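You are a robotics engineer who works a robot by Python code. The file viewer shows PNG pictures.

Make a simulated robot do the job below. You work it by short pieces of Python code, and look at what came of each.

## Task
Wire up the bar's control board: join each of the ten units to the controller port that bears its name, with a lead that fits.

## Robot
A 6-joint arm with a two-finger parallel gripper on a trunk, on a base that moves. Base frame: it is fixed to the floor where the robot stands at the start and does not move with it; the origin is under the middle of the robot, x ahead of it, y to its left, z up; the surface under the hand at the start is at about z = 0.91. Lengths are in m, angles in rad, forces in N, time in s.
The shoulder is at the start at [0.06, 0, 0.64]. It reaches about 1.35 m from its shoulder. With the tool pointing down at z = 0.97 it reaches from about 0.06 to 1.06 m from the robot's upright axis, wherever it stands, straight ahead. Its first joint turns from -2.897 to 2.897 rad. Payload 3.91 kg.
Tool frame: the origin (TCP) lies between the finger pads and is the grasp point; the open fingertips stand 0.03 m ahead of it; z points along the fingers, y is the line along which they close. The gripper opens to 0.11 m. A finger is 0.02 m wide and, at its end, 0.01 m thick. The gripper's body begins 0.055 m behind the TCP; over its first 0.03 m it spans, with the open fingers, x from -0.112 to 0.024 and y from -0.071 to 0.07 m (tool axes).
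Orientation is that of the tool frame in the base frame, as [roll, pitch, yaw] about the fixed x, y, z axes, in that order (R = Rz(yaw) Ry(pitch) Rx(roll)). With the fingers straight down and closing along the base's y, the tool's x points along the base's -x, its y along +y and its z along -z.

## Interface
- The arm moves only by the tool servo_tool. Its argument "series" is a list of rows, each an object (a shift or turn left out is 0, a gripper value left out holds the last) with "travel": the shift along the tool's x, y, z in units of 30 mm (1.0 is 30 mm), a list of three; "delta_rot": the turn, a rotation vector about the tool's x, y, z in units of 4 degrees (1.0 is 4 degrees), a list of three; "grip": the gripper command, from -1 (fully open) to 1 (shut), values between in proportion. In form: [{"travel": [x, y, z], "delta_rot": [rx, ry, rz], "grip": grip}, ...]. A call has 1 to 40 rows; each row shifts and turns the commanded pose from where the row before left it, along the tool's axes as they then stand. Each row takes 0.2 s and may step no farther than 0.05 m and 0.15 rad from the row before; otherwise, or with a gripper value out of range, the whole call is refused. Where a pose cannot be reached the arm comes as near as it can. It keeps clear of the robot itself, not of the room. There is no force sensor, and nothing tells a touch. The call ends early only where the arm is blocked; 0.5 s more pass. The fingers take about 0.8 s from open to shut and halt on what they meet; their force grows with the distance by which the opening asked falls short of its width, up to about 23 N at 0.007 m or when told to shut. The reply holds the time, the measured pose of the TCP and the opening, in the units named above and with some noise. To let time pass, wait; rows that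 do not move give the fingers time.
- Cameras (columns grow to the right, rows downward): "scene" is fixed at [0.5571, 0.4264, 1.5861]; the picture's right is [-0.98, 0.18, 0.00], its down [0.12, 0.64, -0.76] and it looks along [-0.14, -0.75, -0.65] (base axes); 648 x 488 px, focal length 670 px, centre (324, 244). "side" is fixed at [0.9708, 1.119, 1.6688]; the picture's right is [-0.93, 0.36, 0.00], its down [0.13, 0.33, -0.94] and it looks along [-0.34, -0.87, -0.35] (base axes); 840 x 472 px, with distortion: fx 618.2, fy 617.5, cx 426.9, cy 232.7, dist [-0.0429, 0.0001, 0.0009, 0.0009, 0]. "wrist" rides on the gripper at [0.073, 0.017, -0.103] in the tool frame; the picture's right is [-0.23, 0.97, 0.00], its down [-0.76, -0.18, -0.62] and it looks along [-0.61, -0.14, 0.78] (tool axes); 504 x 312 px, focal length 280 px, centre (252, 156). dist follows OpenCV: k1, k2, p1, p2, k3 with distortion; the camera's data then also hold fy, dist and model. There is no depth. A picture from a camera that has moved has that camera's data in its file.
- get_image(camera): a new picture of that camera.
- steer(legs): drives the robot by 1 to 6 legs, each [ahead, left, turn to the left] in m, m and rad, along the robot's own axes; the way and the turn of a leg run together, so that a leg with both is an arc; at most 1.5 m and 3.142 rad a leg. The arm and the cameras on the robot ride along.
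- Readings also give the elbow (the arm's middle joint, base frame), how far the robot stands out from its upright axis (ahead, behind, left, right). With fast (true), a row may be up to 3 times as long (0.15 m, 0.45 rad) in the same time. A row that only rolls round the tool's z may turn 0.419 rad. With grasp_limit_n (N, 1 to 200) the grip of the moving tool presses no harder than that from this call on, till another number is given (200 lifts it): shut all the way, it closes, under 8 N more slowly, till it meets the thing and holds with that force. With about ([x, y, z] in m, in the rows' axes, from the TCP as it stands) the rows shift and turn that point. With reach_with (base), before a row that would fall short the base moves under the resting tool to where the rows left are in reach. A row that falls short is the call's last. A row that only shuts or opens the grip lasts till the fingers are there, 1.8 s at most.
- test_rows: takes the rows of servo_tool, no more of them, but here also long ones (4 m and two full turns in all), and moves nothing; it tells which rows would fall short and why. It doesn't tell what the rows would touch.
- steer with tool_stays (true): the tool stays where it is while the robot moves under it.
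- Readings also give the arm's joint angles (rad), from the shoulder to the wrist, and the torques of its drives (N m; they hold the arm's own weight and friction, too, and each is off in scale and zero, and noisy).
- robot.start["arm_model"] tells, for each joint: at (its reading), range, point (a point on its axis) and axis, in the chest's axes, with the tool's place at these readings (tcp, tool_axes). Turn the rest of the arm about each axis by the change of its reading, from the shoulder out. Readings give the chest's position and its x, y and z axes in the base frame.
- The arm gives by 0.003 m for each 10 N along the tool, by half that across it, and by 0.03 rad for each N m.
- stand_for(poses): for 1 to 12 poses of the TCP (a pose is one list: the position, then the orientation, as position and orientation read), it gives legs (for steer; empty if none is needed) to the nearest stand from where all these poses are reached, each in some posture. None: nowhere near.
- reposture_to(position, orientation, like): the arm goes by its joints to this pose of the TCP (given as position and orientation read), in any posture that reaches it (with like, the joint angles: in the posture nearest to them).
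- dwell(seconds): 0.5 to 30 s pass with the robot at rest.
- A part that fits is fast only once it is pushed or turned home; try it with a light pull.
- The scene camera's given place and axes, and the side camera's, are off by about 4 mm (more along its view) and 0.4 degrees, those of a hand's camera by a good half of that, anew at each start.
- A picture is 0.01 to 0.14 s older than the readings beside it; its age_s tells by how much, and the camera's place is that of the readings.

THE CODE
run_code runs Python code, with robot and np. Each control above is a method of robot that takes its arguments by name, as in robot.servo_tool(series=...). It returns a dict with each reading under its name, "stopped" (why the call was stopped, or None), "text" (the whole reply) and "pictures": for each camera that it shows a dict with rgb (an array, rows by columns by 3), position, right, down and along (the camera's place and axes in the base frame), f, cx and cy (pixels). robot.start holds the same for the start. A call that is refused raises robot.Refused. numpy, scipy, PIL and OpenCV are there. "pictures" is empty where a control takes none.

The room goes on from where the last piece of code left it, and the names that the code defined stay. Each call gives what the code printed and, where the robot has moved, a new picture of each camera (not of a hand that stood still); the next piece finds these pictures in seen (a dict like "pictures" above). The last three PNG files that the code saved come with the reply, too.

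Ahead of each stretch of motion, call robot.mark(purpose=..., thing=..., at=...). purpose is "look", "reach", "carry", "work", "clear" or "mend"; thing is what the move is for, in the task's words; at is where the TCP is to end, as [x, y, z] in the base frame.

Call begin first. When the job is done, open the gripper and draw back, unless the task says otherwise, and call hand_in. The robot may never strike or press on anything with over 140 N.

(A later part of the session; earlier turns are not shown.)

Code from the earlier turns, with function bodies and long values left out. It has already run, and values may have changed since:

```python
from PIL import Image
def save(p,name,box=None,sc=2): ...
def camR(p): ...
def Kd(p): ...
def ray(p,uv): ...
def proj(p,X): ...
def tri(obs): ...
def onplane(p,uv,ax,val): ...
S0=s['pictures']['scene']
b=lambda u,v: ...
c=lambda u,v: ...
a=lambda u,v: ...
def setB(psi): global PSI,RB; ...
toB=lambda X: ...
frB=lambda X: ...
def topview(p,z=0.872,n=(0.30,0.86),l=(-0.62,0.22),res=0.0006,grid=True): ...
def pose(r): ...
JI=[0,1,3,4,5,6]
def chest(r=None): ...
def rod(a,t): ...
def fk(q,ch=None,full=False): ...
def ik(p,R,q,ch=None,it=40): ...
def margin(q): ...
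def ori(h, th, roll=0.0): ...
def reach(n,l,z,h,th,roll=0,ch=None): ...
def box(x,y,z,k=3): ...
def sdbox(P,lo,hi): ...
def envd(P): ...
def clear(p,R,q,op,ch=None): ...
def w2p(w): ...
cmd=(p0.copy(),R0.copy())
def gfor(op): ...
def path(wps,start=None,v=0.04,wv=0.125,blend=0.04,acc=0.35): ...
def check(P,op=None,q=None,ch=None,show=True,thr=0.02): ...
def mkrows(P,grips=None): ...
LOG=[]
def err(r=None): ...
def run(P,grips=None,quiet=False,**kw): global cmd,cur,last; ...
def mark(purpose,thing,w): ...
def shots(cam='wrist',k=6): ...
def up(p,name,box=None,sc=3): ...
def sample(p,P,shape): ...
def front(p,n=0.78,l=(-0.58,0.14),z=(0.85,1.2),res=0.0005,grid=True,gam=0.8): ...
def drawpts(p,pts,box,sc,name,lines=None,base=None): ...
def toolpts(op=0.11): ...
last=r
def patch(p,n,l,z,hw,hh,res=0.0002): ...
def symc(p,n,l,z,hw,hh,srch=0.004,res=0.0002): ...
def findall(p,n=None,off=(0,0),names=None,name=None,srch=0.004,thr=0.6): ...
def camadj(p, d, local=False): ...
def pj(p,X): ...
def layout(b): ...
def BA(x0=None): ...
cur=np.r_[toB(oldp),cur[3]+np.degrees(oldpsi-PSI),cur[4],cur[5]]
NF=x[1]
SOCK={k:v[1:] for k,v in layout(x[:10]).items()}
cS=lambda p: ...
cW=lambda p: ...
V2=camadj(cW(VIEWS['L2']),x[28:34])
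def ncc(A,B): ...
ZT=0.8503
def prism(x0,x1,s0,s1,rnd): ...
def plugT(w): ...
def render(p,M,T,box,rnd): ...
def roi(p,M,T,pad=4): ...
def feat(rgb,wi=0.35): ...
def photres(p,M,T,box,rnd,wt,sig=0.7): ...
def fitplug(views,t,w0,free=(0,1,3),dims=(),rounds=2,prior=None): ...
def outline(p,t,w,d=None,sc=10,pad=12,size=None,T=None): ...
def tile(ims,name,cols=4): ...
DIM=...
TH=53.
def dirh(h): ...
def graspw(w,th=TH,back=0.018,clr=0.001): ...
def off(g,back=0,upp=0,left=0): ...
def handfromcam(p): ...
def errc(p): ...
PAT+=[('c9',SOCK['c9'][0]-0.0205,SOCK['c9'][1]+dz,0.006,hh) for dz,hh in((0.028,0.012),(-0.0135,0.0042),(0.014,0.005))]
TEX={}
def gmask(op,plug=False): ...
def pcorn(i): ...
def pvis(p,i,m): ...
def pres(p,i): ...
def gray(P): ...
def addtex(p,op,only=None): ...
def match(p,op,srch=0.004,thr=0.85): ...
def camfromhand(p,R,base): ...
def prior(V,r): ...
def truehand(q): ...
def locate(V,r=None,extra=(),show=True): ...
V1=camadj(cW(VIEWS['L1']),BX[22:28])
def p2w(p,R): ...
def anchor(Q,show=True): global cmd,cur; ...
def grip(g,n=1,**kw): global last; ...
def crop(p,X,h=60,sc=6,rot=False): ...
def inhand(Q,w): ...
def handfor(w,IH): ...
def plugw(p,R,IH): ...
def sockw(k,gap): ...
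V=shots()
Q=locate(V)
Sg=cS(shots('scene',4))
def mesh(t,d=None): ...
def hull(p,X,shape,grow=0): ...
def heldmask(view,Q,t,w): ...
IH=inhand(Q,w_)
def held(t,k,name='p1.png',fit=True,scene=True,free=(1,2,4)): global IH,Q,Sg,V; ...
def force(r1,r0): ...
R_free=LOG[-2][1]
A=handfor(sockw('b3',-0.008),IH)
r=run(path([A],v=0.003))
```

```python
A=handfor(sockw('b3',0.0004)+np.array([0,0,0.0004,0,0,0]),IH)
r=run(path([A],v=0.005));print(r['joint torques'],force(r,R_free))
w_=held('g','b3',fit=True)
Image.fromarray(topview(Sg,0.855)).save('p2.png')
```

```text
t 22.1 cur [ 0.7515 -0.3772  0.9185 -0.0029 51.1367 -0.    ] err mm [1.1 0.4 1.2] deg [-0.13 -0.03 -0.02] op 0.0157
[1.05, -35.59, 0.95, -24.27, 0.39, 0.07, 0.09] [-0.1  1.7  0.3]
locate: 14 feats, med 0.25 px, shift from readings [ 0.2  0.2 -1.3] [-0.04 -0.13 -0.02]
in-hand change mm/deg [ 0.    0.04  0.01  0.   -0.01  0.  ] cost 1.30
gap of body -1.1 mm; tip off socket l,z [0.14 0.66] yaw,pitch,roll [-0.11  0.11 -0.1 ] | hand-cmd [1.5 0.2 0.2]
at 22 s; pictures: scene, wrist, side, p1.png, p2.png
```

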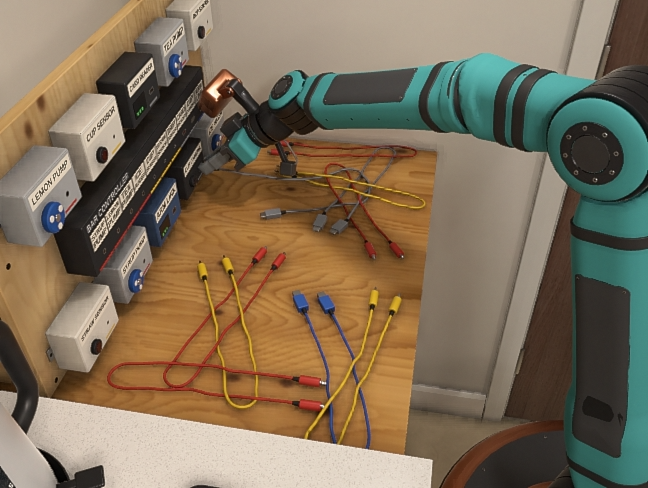

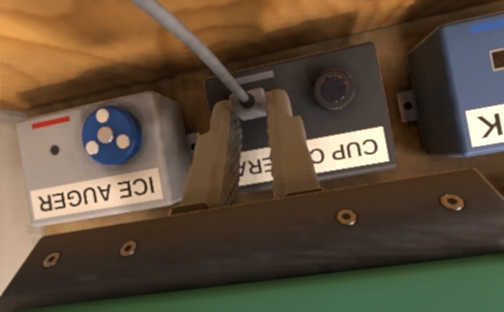

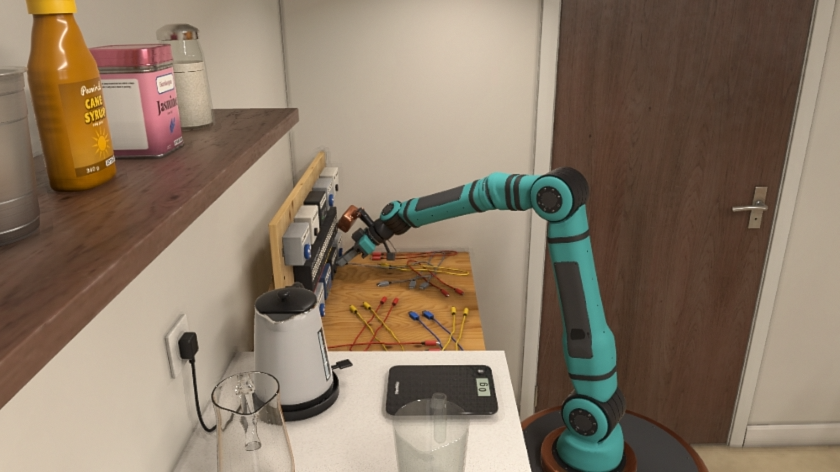

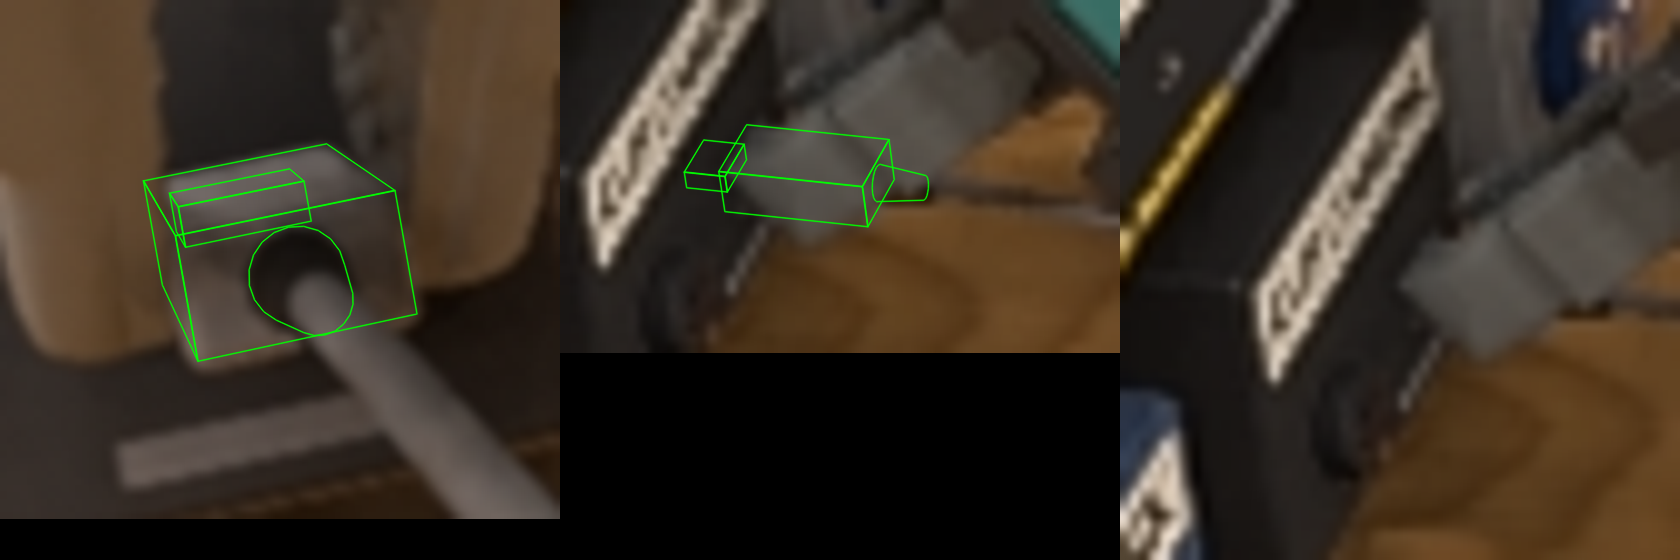

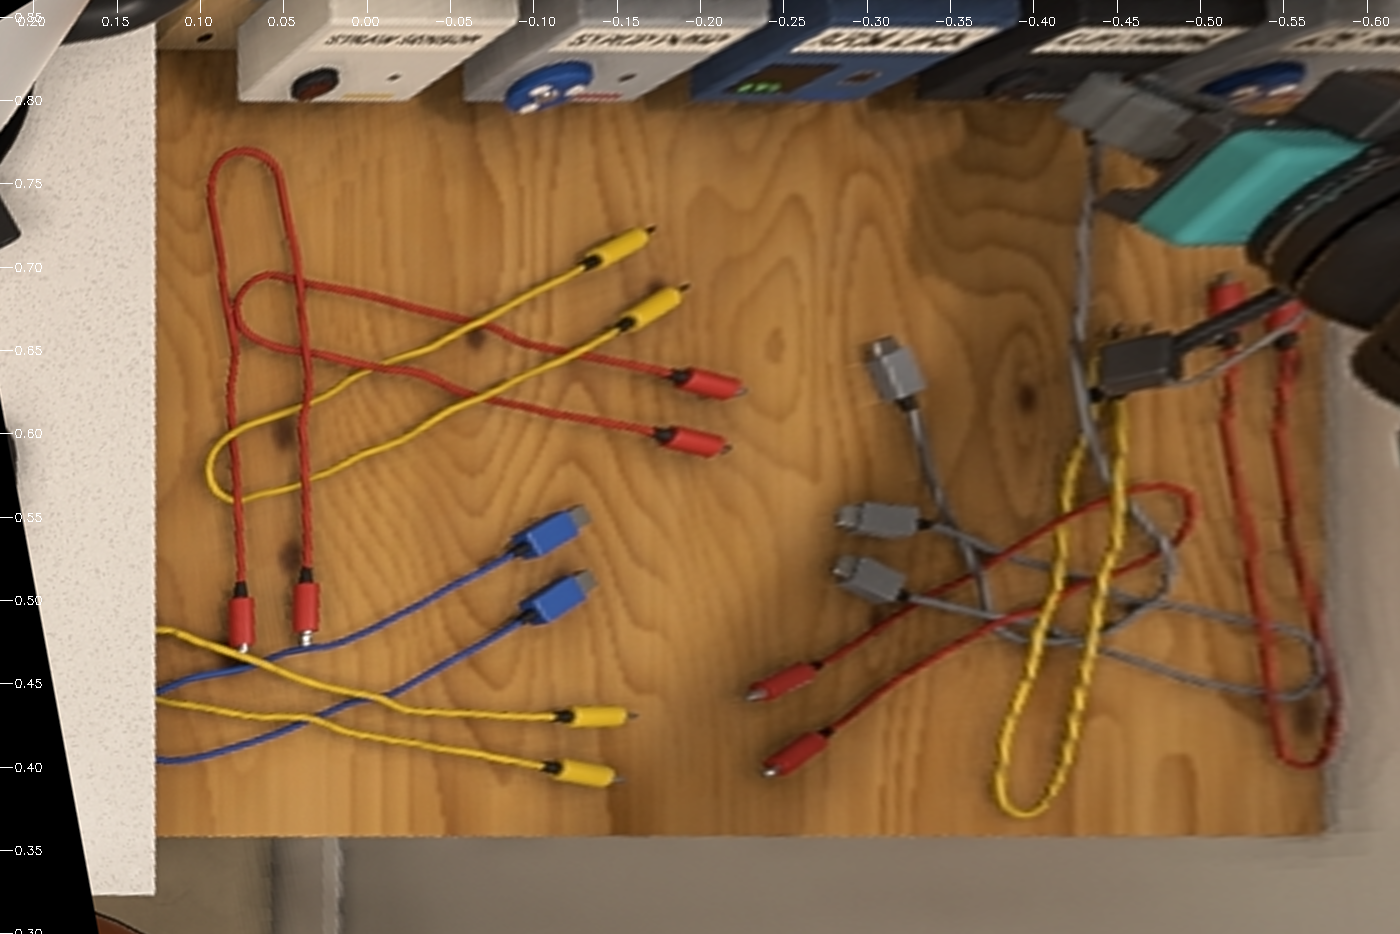

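```python
F=findall(Q,names=['b4'],srch=0.003);print({k:((np.array(v[1:3])-SOCK[k])*1000).round(2) for k,v in F.items()})
for o in Q['obs']:
    X=toB(onplane_B:=Q['position']+ray(Q,o[2])*((NF-toB(Q['position'])[0])/toB(ray(Q,o[2]))[0]));print(PAT[o[0]][0],np.round(PAT[o[0]][1:3],4),((X[1:]-PAT[o[0]][1:3])*1e3).round(2),round(float(o[3]),2),round(TEX[o[0]][0]*1e3,2))
print(symc(Q,NF,SOCK['b4'][0],SOCK['b4'][1]-0.0182,0.017,0.004,0.002), symc(V2,NF,SOCK['b4'][0],SOCK['b4'][1]-0.0182,0.017,0.004,0.002),symc(V1,NF,SOCK['t1'][0],SOCK['t1'][1]-0.0182,0.017,0.004,0.002),SOCK['b4'],SOCK['t1'])
def tablefit(t,w0,views=None,name='p1.png',free=(0,1,3)):
    views=views or [cS(shots('scene',4))];w0=np.array([w0[0],w0[1],ZT+DIM[t]['H']/2,w0[2],0,0]) if len(w0)==3 else np.array(w0)
    w,_,c_=fitplug(views,t,w0,free=free,rounds=3);print('plug',t,w,'cost %.2f'%c_)
    if name: tile([outline(p,t,w,size=450,pad=16) for p in views],name)
    return w
pw=tablefit('g',[0.649,-0.311,20],[Sg])
```

```text
{'b4': array([-0.22,  0.  ])}
b3 [-0.3189  0.929 ] [-0.17 -0.2 ] 0.98 1.4
b3 [-0.3159  0.919 ] [-0.15  0.26] 1.0 1.4
b4 [-0.5239  0.929 ] [-0.07  0.05] 0.96 1.32
b4 [-0.5079  0.929 ] [0.1  0.01] 0.95 1.33
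b4 [-0.4909  0.929 ] [ 0.1  -0.03] 0.97 1.33
b4 [-0.4729  0.929 ] [-0.04  0.07] 0.92 1.34
b4 [-0.4509  0.929 ] [0.18 0.08] 0.97 1.34
b4 [-0.5224  0.88  ] [ 0.02 -0.04] 1.0 0.89
b4 [-0.4954  0.88  ] [ 0.13 -0.03] 0.96 0.91
b4 [-0.5089  0.897 ] [-0.18 -0.11] 1.0 0.9
b4 [-0.5269  0.919 ] [-0.12  0.01] 1.0 1.32
(np.float64(-0.5087867529898455), np.float64(0.8789025587976687), np.float64(0.96150141954422)) (np.float64(-0.5084382706647519), np.float64(0.8789717404775287), np.float64(0.8600461483001709)) (np.float64(-0.11287384831844617), np.float64(1.1019768607988927), np.float64(0.9776555895805359)) [-0.5089  0.897 ] [-0.1128  1.1201]
plug g [ 0.6481 -0.3104  0.8548 24.8385  0.      0.    ] cost 2.00
at 22 s; pictures: p1.png
```

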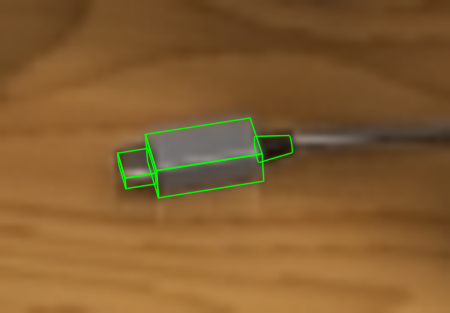

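```python
def run(P,grips=None,pre=(),post=(),quiet=False,**kw):
    global cmd,cur,last
    P=np.array(P);rows,_=mkrows(P,grips);items=[(r_,None) for r_ in pre]+list(zip(rows,P))+[(r_,None) for r_ in post]
    for i in range(0,len(items),40):
        it=items[i:i+40];r=robot.servo_tool(series=[a for a,_ in it],**kw);last=r
        ws=[w for _,w in it if w is not None]
        if ws: cur=ws[-1].copy();cmd=w2p(cur)
        LOG.append((cur.copy(),r))
        if r['stopped']: print('STOPPED',r['text']);raise RuntimeError('stopped')
    e=err()
    if not quiet: print('t',r['t'],'cur',cur,'err mm',e[0].round(1),'deg',e[1].round(2),'op',r['opening'])
    return r
def hover(t,pw,th=None):
    G=graspw(pw,th or TH);return G,off(G,0.008,0.018)
def athover(t,pw,name='p1.png',extra=()):
    global Q,V
    V=shots();Q=locate(V);Q['mask']=gmask(last['opening'])
    w,_,c_=fitplug([Q],t,pw,free=(0,1,2,3,4),rounds=2) if False else fitplug([Q],t,pw,free=(0,1,3),rounds=2)
    d=w[:3]-pw[:3];print('wrist fit: along %.1f left %.1f mm, heading %.1f (%.1f) cost %.2f'%(d@dirh(pw[3])*1e3,d@dirh(pw[3]+90)*1e3,w[3],w[3]-pw[3],c_),'| hand-cmd',(toB(truehand(Q)[0]-cmd[0])*1e3).round(1))
    tile([outline(Q,t,w,size=560,pad=40)[::-1,::-1]]+list(extra),name,3);return w
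TH=53.5
G,Hv=hover('g',pw)
OPN=gfor(0.027)
mark('clear','grey lead in the CUP CAMERA unit',off(cur,0.02,0.025))
P=path([off(cur,0.018,0.022)],v=0.02);run(P,pre=[{'grip':OPN}])
V=shots();Qs=locate(V);Qs['mask']=gmask(last['opening']);Sg=cS(shots('scene',4))
ws,_,c_=fitplug([Qs],'g',sockw('b3',0),free=(1,2,3,4,5),rounds=2);print((ws-sockw('b3',0))*[1e3,1e3,1e3,1,1,1],c_)
mark('reach','other end of the grey lead',G)
P=path([off(Hv,0.0,0.04),Hv],v=0.035,blend=0.03);check(P);run(P)
w1=athover('g',pw,extra=[outline(Qs,'g',ws,size=560,pad=30)[::-1,::-1],outline(cS(shots('scene',4)),'g',sockw('b3',0),size=560)])
```

```text
t 23.8 cur [ 0.7335 -0.3772  0.9405 -0.0029 51.1367 -0.    ] err mm [ 1.7 -0.1 -1.5] deg [-0.06 -0.03  0.07] op 0.0271
locate: 14 feats, med 0.21 px, shift from readings [-0.7 -0.   0.2] [-0.01 -0.01  0.  ]
[ 0.      0.079   0.3188  0.1349  0.3302 -1.5903] 1.5699069480100072
rows 8 jmargin 0.56 dq 0.11 q [ 1.17  0.05  0.    2.01  1.08  1.04 -1.81] {('fing', 'table'): (0.019, 7)}
t 25.9 cur [ 0.608  -0.3289  0.8952 24.8385 53.5     0.    ] err mm [0.1 0.7 0.9] deg [ 0.07 -0.36 -0.17] op 0.0271
locate: 21 feats, med 0.09 px, shift from readings [ 0.1 -0.5 -0.8] [0.06 0.08 0.02]
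wrist fit: along 1.7 left -0.3 mm, heading 23.2 (-1.6) cost 1.21 | hand-cmd [0.6 0.8 0.8]
at 26 s; pictures: scene, wrist, side, p1.png
```

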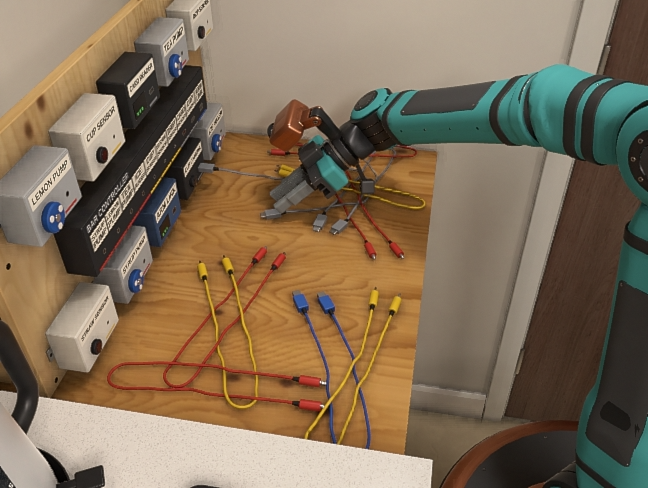

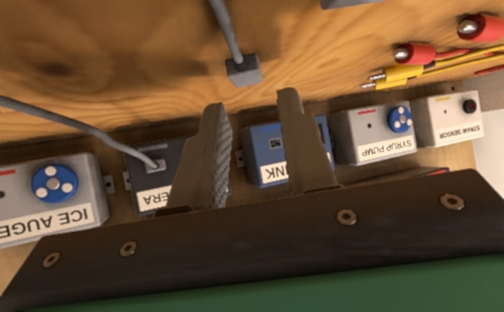

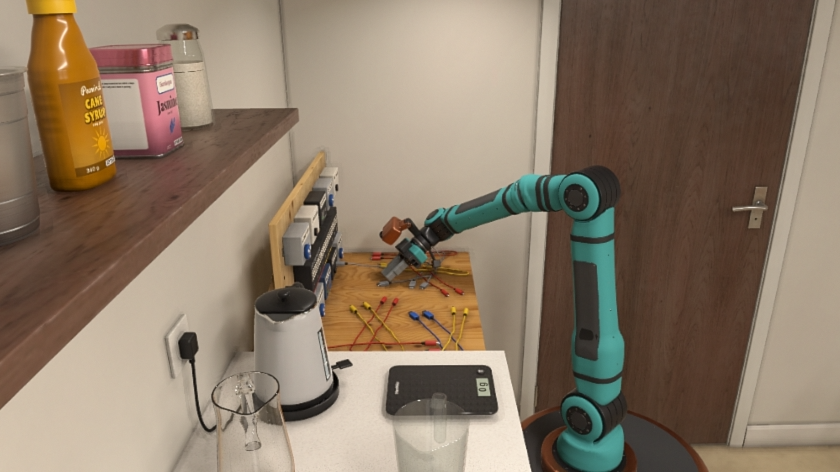

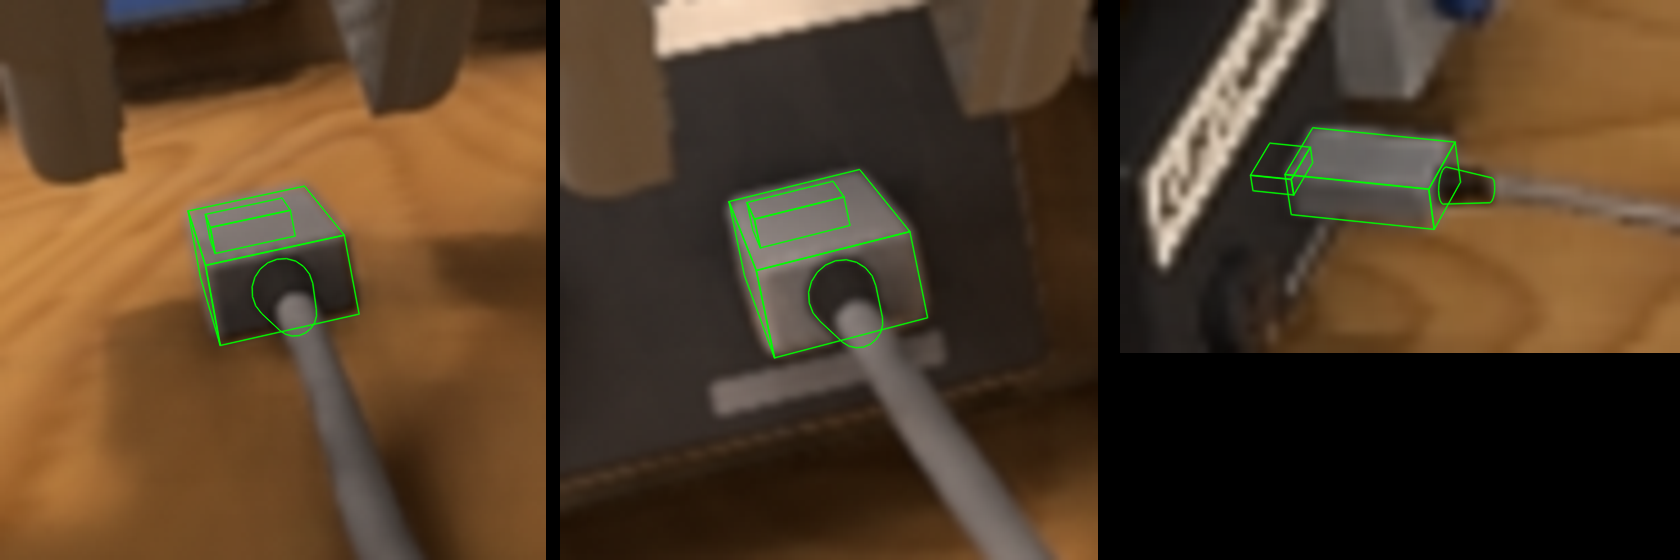

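```python
def grasp(t,pw,w1=None,th=None,clr=0.0012):
    global Q,V,IH,Gw
    w=np.array(pw,float)
    if w1 is not None:
        lf=dirh(pw[3]+90);w[:3]+=lf*((w1[:3]-pw[:3])@lf);w[3]=0.3*pw[3]+0.7*w1[3]
    anchor(Q,False);G=graspw(w,th or TH,clr=clr);P=path([off(G,0.001,0.006),G],v=0.012,blend=0.005);check(P,thr=0.0005)
    run(P,post=[{},{'grip':1.0}]);V=shots();Q=locate(V);anchor(Q)
    p,R=truehand(Q);w[2]=ZT+DIM[t]['H']/2+0.0003;w[3]=cur[3];w[5]=cur[5];w[4]=0.8
    IH=inhand(Q,w);IH[0][1]=0.0003;print('in hand',IH[0],'opening',last['opening']);Gw=w
def carry(t,k,thing,vias=(),stand=0.012,v=0.035,lift=0.04,roll=0,blend=0.04,go=True):
    w=sockw(k,DIM[t]['tl']+stand);w[5]=roll;A=handfor(w,IH);A[3]=A[3]-360*round(A[3]/360)
    P=path([off(cur,0,lift)]+list(vias)+[off(A,0.03,0.0),A],v=v,blend=blend);res=check(P,thr=0.012)
    if not go: return P
    assert res[0]>0.02
    mark('carry',thing,handfor(sockw(k,0),IH));run(P)
grasp('g',pw,w1)
carry('g','c8','grey lead to the CUP CAMERA port')
w_=held('g','c8')
```

```text
rows 4 jmargin 0.54 dq 0.02 q [ 1.15  0.06  0.    2.03  1.11  0.99 -1.82] {}
t 27.6 cur [ 0.6151 -0.3252  0.8774 23.7109 53.5     0.    ] err mm [-0.5  0.4 -0.7] deg [-0.45  0.29  0.11] op 0.0159
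locate: 18 feats, med 0.08 px, shift from readings [ 0.9 -1.2  0.1] [-0.01 -0.05  0.06]
anchor: off by [ 0.8 -0.  -0.3] [ 0.11 -0.42 -0.18]
in hand [-0.0037  0.0003  0.0415] opening 0.0159
rows 9 jmargin 0.55 dq 0.14 q [ 1.03  0.11  0.    1.7   0.82  0.72 -1.12] {('fing', 'table'): (0.0116, 0)}
t 29.9 cur [ 0.7327 -0.3807  1.0185  0.0025 52.2756  0.    ] err mm [-1.  -2.1 -0.3] deg [ 0.2   0.08 -0.3 ] op 0.0159
locate: 15 feats, med 0.11 px, shift from readings [-0.   0.3 -0.2] [-0.01  0.   -0.05]
in-hand change mm/deg [0.   0.15 2.17 0.   0.7  0.  ] cost 1.14
gap of body 21.4 mm; tip off socket l,z [-1.61  1.69] yaw,pitch,roll [-0.29  0.7   0.12] | hand-cmd [-1.4 -1.6 -0.6]
at 31 s; pictures: scene, wrist, side, p1.png
```

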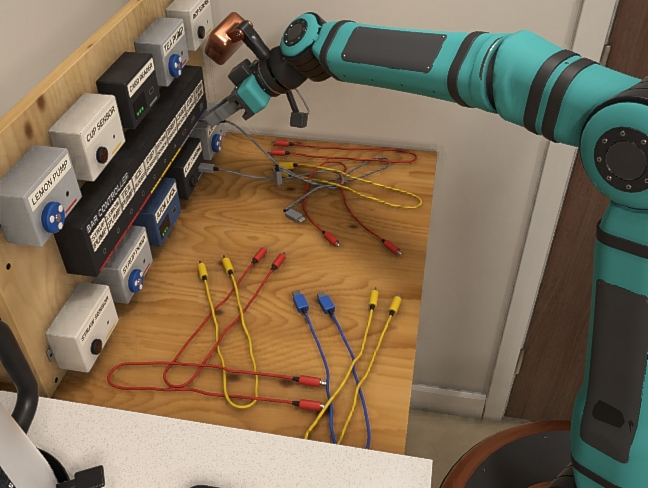

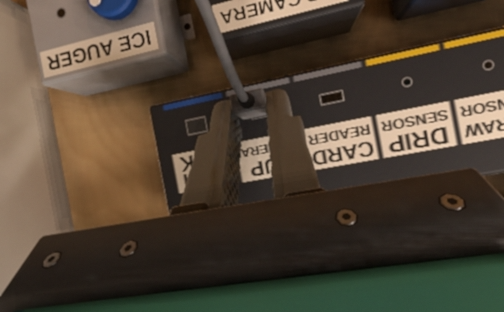

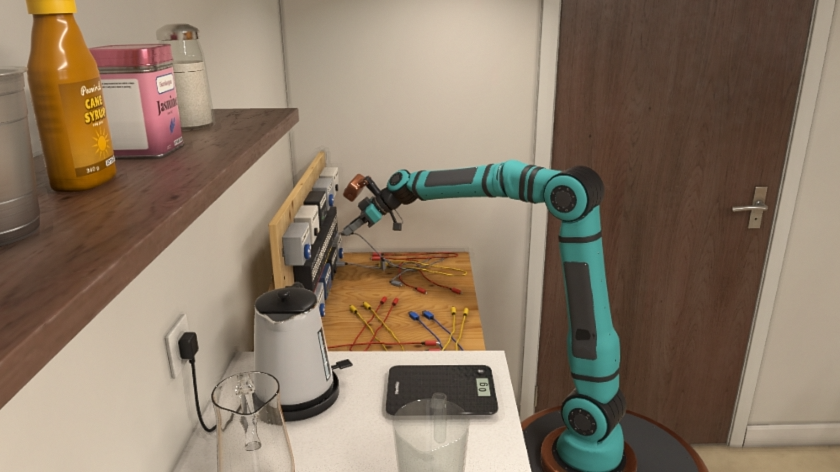

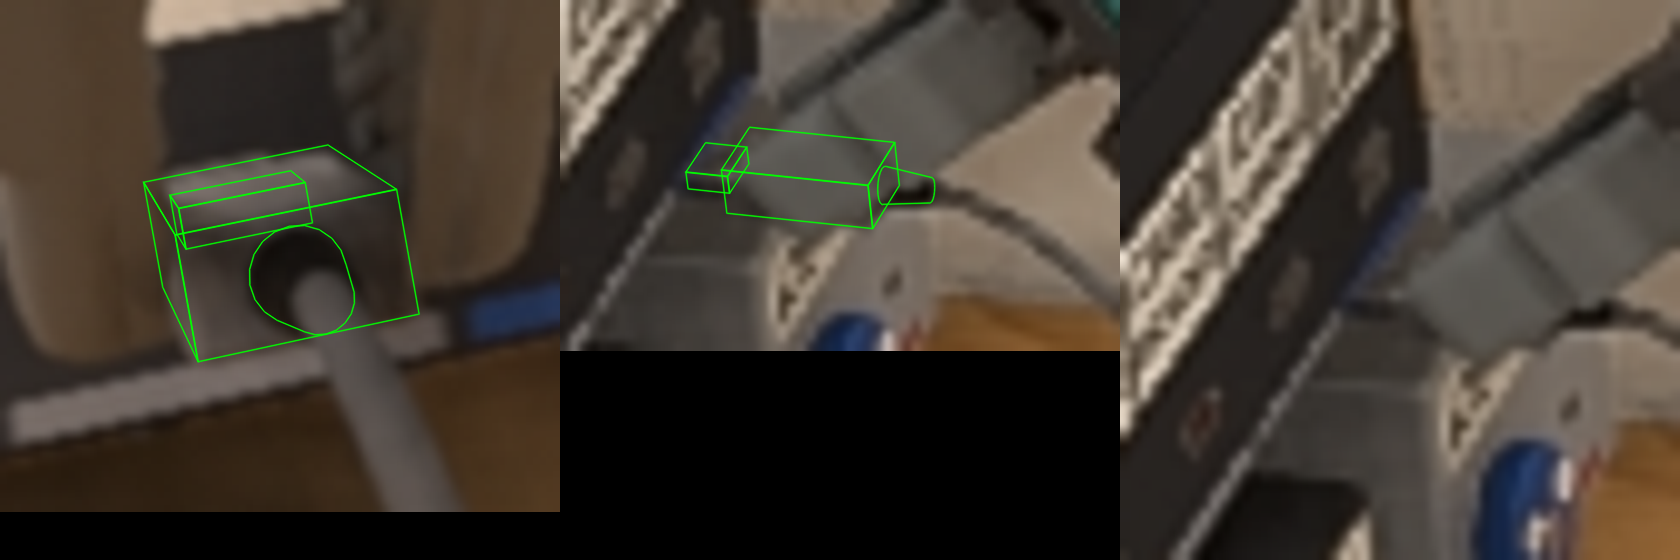

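```python
BIAS={'g':np.array([0.0001,0.0004]),'b':np.array([0.0001,0.0003]),'y':np.zeros(2),'r':np.zeros(2)}
def sw(t,k,gap,roll=0):
    w=sockw(k,gap);w[1:3]+=BIAS[t];w[5]=roll;return w
ROLL=0
def mouth(t,k,w_,thing,stand=0.0015):
    global IH,R_free
    IH=inhand(Q,w_);anchor(Q,False);A=handfor(sw(t,k,DIM[t]['tl']+stand,ROLL),IH)
    mark('work',thing,handfor(sw(t,k,0,ROLL),IH));P=path([A],v=0.006);check(P,thr=0.003);R_free=run(P);return held(t,k,fit=False)
w_=mouth('g','c8',w_,'grey lead into the CUP CAMERA port')
F=findall(Q,names=['c5','c6','c7','c9'],srch=0.002,name='p2.png');print({k:((np.array(v[1:3])-SOCK[k])*1000).round(2) for k,v in F.items()})
```

```text
rows 5 jmargin 0.87 dq 0.01 q [ 1.02  0.12  0.    1.67  0.79  0.73 -1.09] {}
t 32.2 cur [ 0.7434 -0.3807  1.0172  0.0011 51.5763  0.    ] err mm [-1.   0.7  0.2] deg [ 0.2  -0.16  0.33] op 0.0159
locate: 15 feats, med 0.10 px, shift from readings [ 0.3 -0.8 -1. ] [ 0.01 -0.11 -0.13]
in-hand change mm/deg [0. 0. 0. 0. 0. 0.] cost 0.00
gap of body 9.7 mm; tip off socket l,z [ 0.08 -0.22] yaw,pitch,roll [0.23 0.15 0.05] | hand-cmd [-0.2 -0.2 -0.7]
{'c6': array([ 0.37, -0.1 ]), 'c7': array([ 0.31, -0.04]), 'c9': array([0.17, 0.03])}
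at 33 s; pictures: scene, wrist, side, p1.png, p2.png
```

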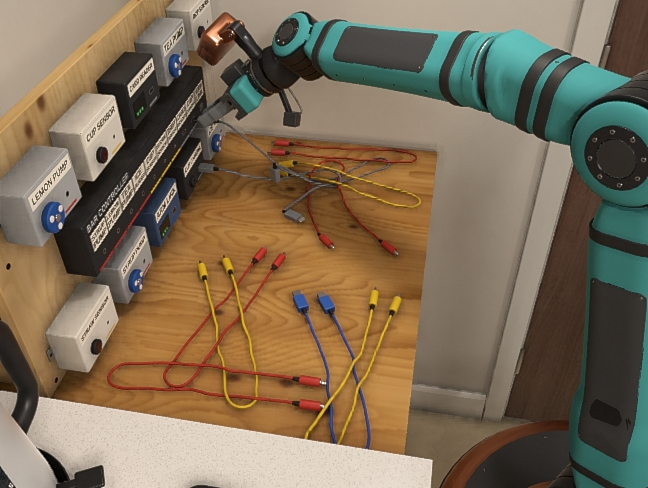

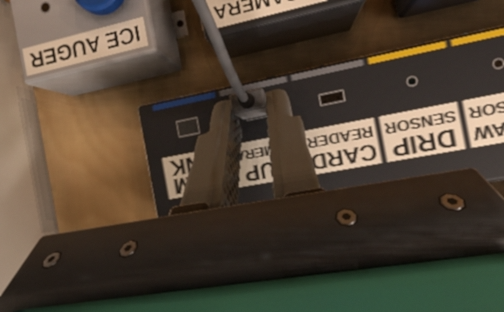

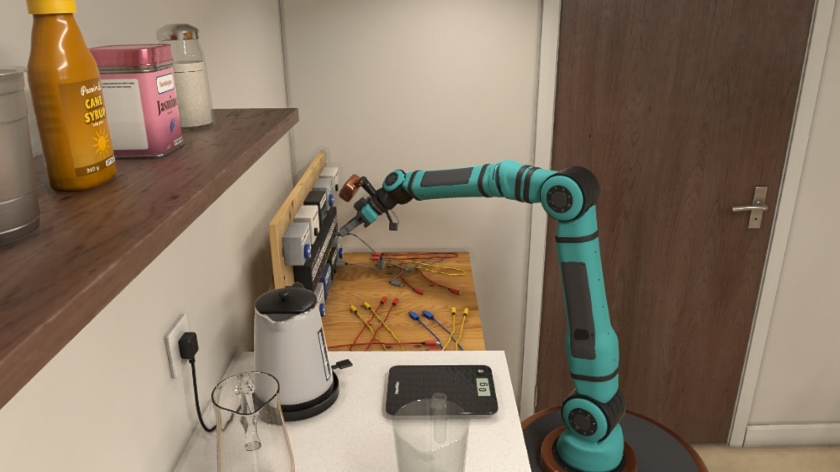

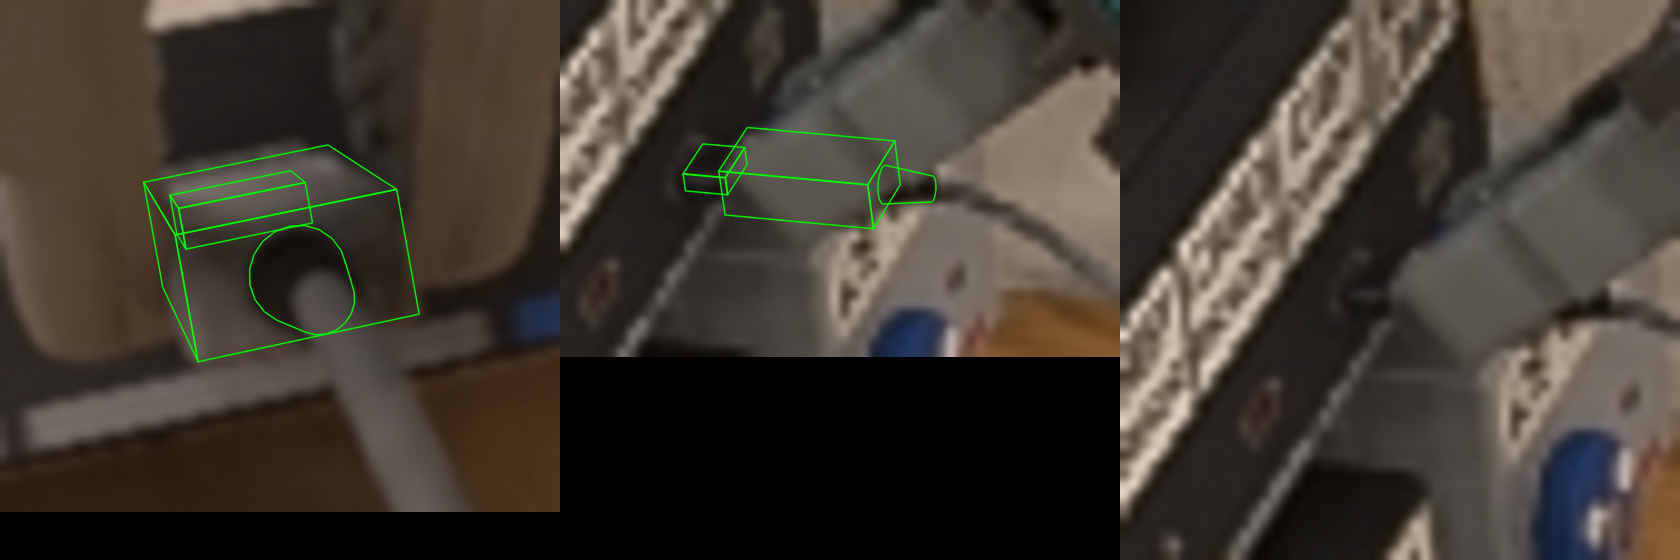

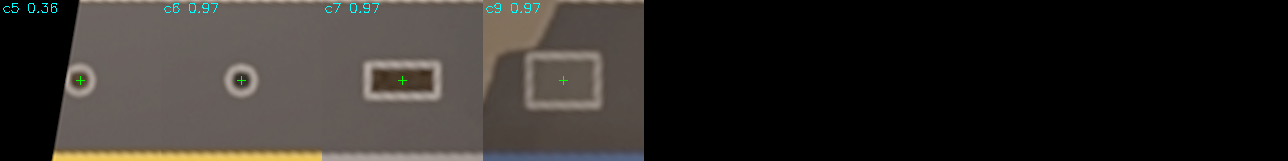

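```python
def tipoff(t,k,w):
    return w[1:3]+toB(plugT(w)[1][:,0])[1:]*DIM[t]['tl']-SOCK[k]-BIAS[t]
CORR=np.zeros(2)
def pushto(t,k,gap,v=0.004):
    w=sw(t,k,gap,ROLL);w[1:3]+=CORR;run(path([handfor(w,IH)],v=v),quiet=True);print('  pushed to',gap,'force',force(last,R_free));return held(t,k,fit=False)
def push(t,k,w_,gain=0.5,home=-0.0072):
    global CORR
    CORR=-gain*tipoff(t,k,w_);tl=DIM[t]['tl']
    w=pushto(t,k,tl-0.0065)
    if NF-w[0]>tl-0.0028: print('NOT IN');return w
    w=pushto(t,k,home);return w
w_=push('g','c8',w_)
```

```text
pushed to 0.0015000000000000005 force [ 8.8 -0.9  1.1]
locate: 15 feats, med 0.11 px, shift from readings [ 0.2  0.4 -0.3] [-0.01 -0.02 -0.1 ]
in-hand change mm/deg [0. 0. 0. 0. 0. 0.] cost 0.00
gap of body 4.7 mm; tip off socket l,z [-0.2   0.42] yaw,pitch,roll [ 0.26 -0.32  0.05] | hand-cmd [-3.1 -0.5 -0. ]
  pushed to -0.0072 force [18.9 -1.8  3.6]
locate: 14 feats, med 0.11 px, shift from readings [ 0.2  0.5 -0.8] [-0.02 -0.11 -0.09]
in-hand change mm/deg [0. 0. 0. 0. 0. 0.] cost 0.00
gap of body -0.3 mm; tip off socket l,z [0.06 0.4 ] yaw,pitch,roll [ 0.18 -0.84  0.18] | hand-cmd [-6.5 -0.2  0.3]
at 38 s; pictures: scene, wrist, side, p1.png
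```

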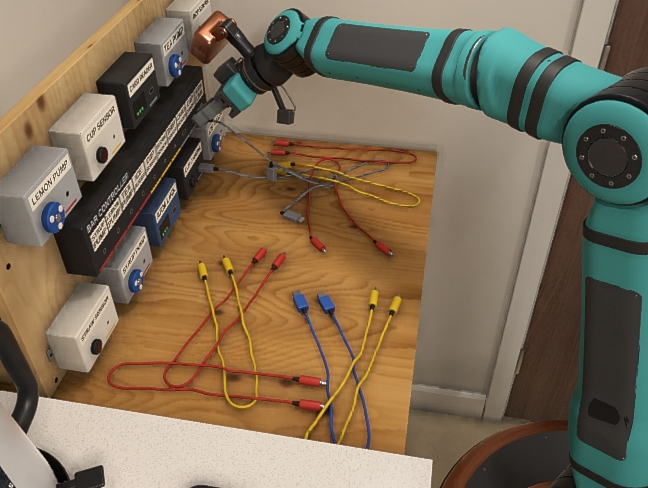

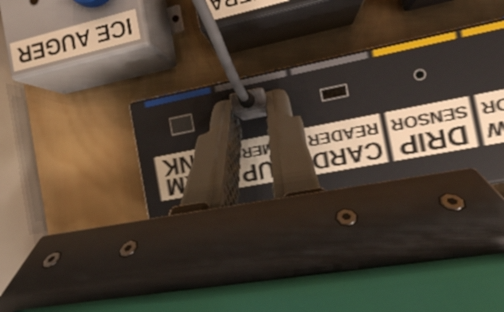

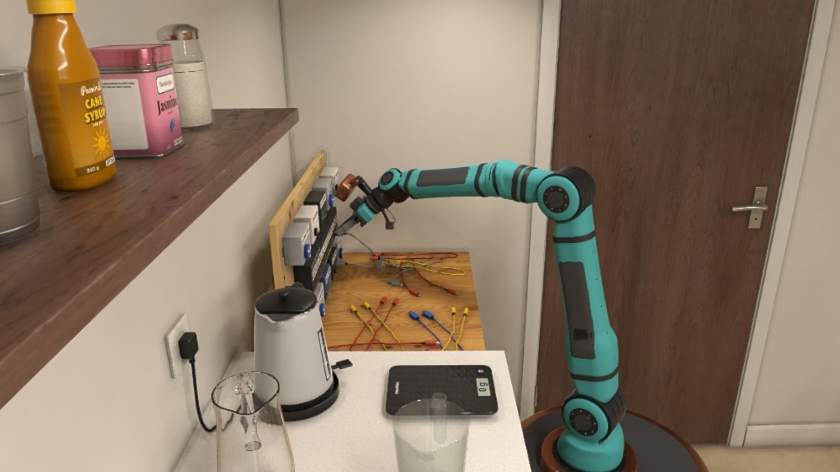

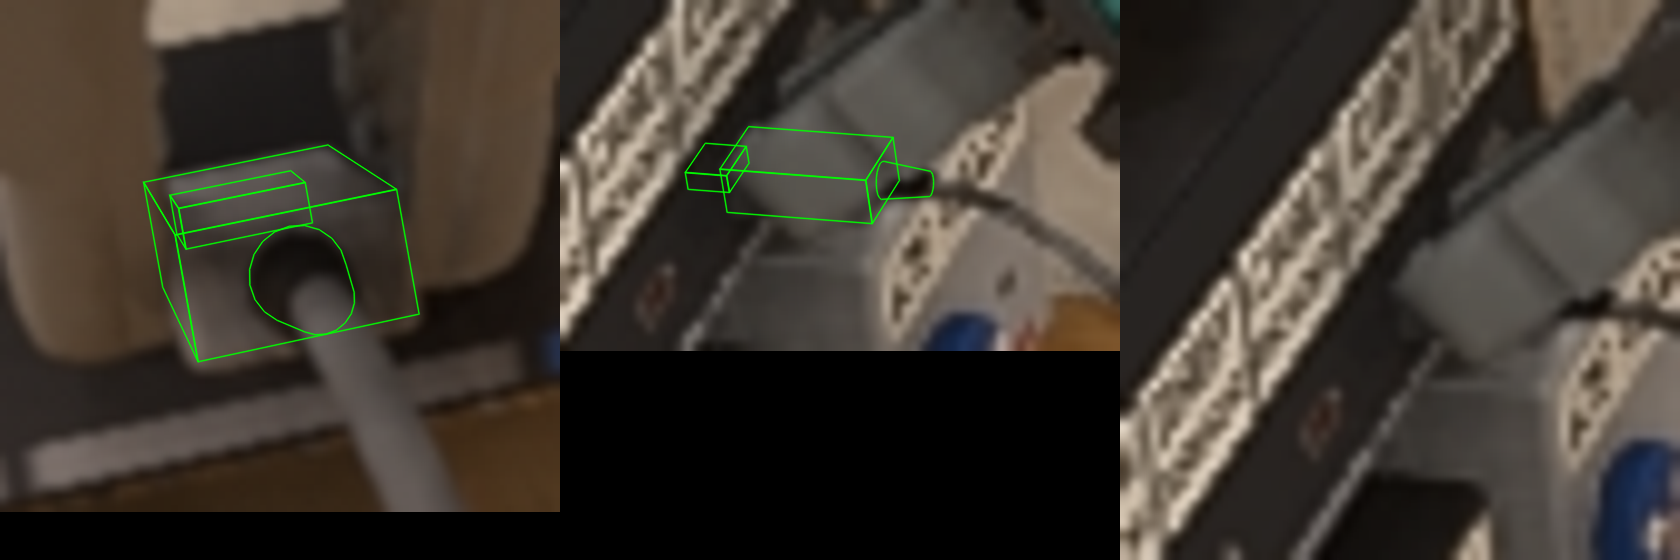

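```python
def pulltest(t,k,w):
    g0=NF-w[0];w2=sw(t,k,g0+0.0015,ROLL);run(path([handfor(w2,IH)],v=0.006),quiet=True);print('  pull: force',force(last,R_free))
    w3=held(t,k,fit=False,scene=False,name='p0.png');d=(w[0]-w3[0])*1e3;print('  came out by %.2f mm'%d);return d<0.6
def letgo(t,k,thing,op=None,back=0.018,upp=0.022):
    global Qs
    mark('clear',thing,off(cur,back,upp));P=path([off(cur,back,upp)],v=0.02);run(P,pre=[{'grip':gfor(op or DIM[t]['W']+0.010)}],quiet=True)
    V=shots();Qs=locate(V);Qs['mask']=gmask(last['opening'])
    ws,_,c_=fitplug([Qs],t,sockw(k,0),free=(1,2,3,4),rounds=2);print('seated plug off',((ws-sockw(k,0))*[1e3,1e3,1e3,1,1,1]).round(2),'cost %.2f'%c_)
    Image.fromarray(outline(Qs,t,ws,size=500,pad=30)[::-1,::-1]).save('p1.png')
def table(name='p2.png',z=0.856,**kw):
    global Sg
    Sg=cS(shots('scene',4));Image.fromarray(topview(Sg,z,**kw)).save(name)
if pulltest('g','c8',w_):
    letgo('g','c8','grey lead in the CUP CAMERA port',op=0.027);table()
    save(Sg,'p3.png',(190,110,440,275),5.5)
```

```text
pull: force [-2.6  1.9 -0.7]
locate: 14 feats, med 0.11 px, shift from readings [-0.3  0.5 -0.3] [-0.02 -0.12 -0.08]
in-hand change mm/deg [0. 0. 0. 0. 0. 0.] cost 0.00
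gap of body -0.4 mm; tip off socket l,z [0.14 0.46] yaw,pitch,roll [ 0.05  0.2  -0.01] | hand-cmd [ 1.4  0.  -0.1]
  came out by -0.01 mm
locate: 14 feats, med 0.22 px, shift from readings [-0.4  0.5 -0.8] [-0.06 -0.17 -0.11]
seated plug off [0.   0.42 0.28 0.21 1.33 0.  ] cost 1.13
at 42 s; pictures: scene, wrist, side, p1.png, p2.png, p3.png
```

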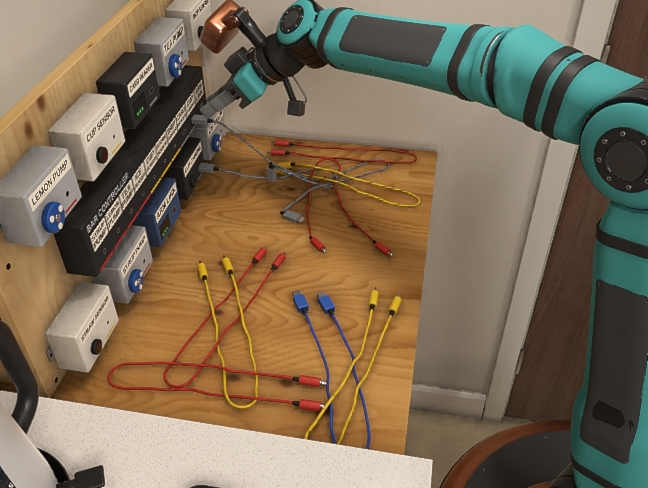

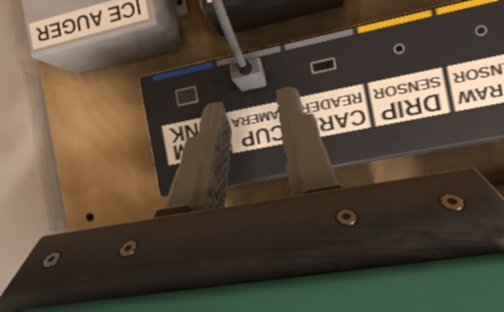

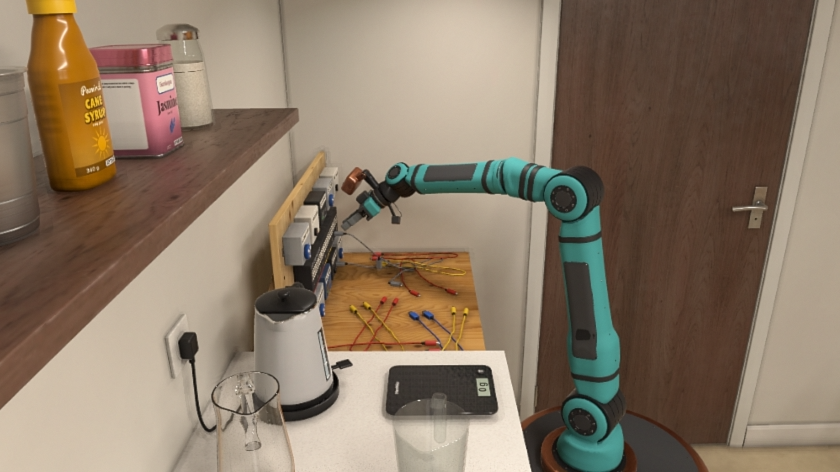

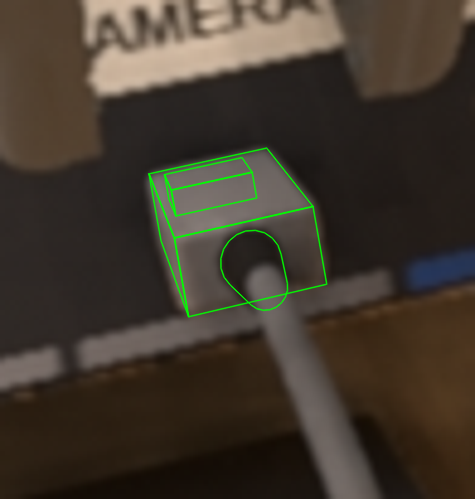

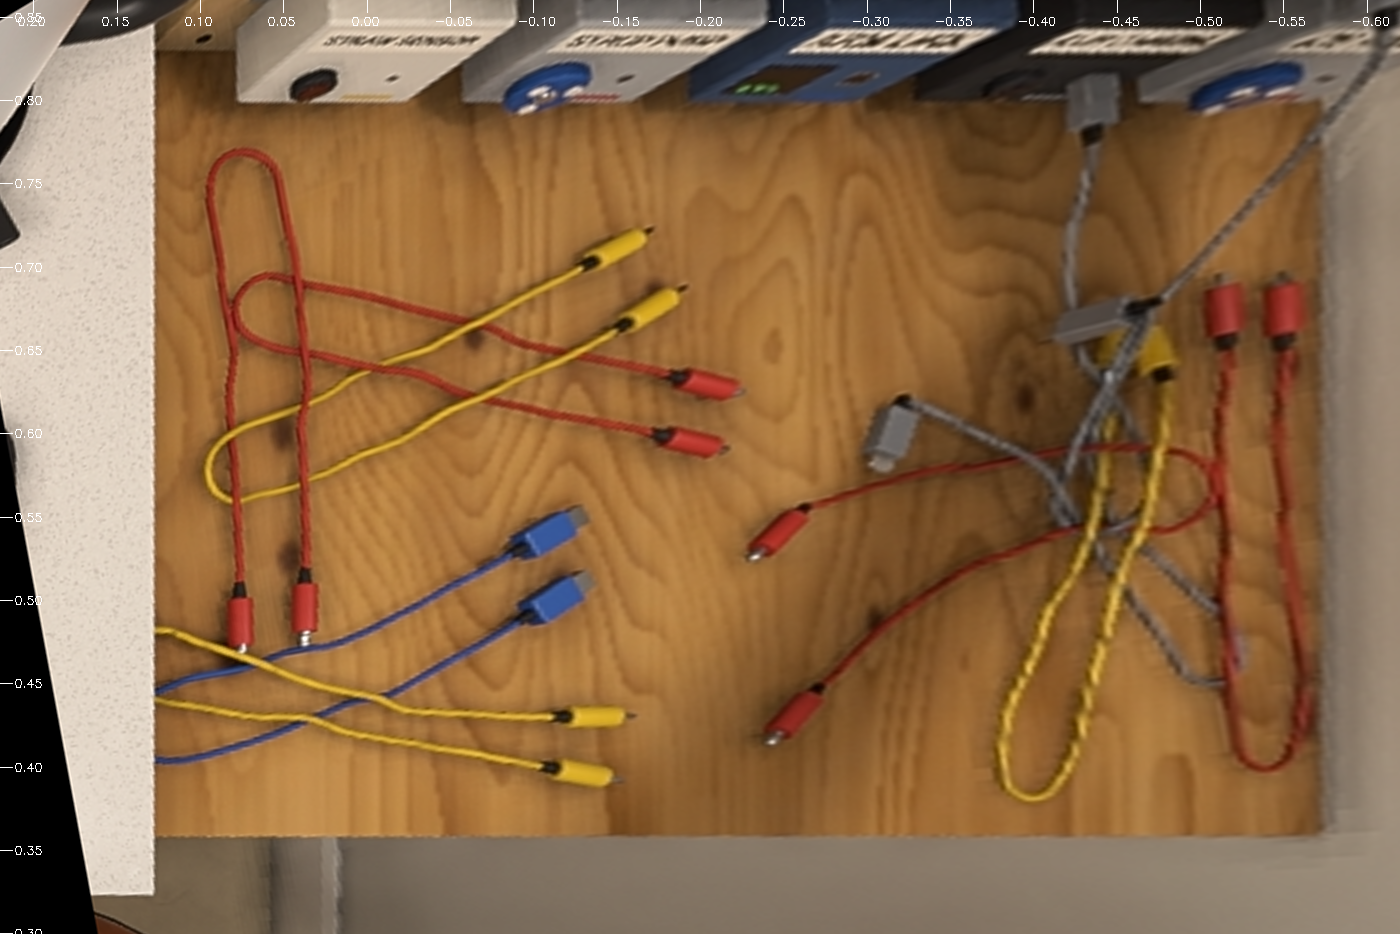

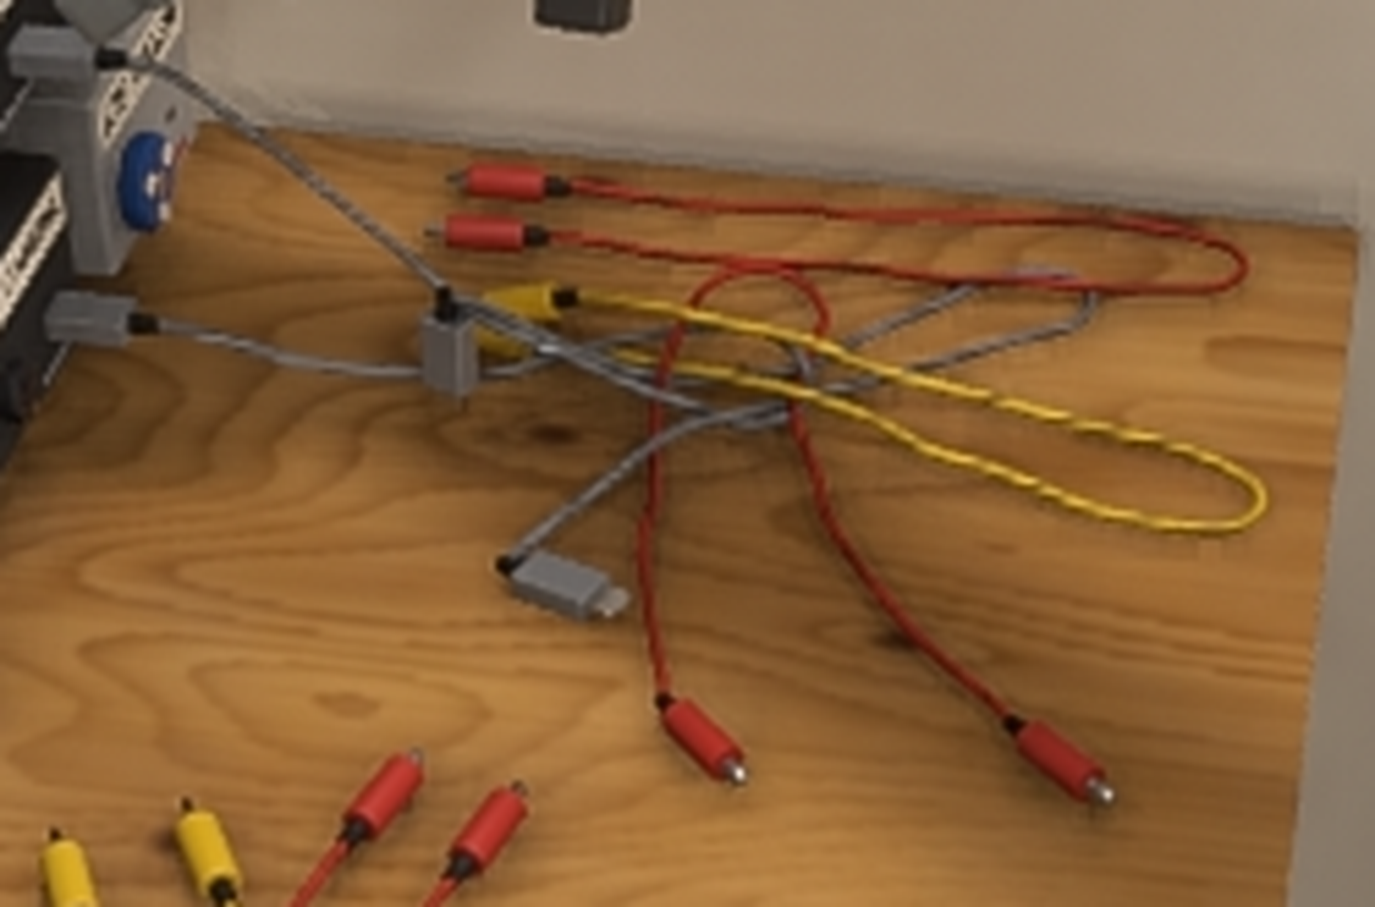

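```python
save(Sg,'p1.png',(100,290,300,420),7)
save(Sg,'p2.png',(280,280,420,460),7)
save(S0,'p3.png',(300,135,435,230),10)
```

```text
at 42 s; pictures: p1.png, p2.png, p3.png
```

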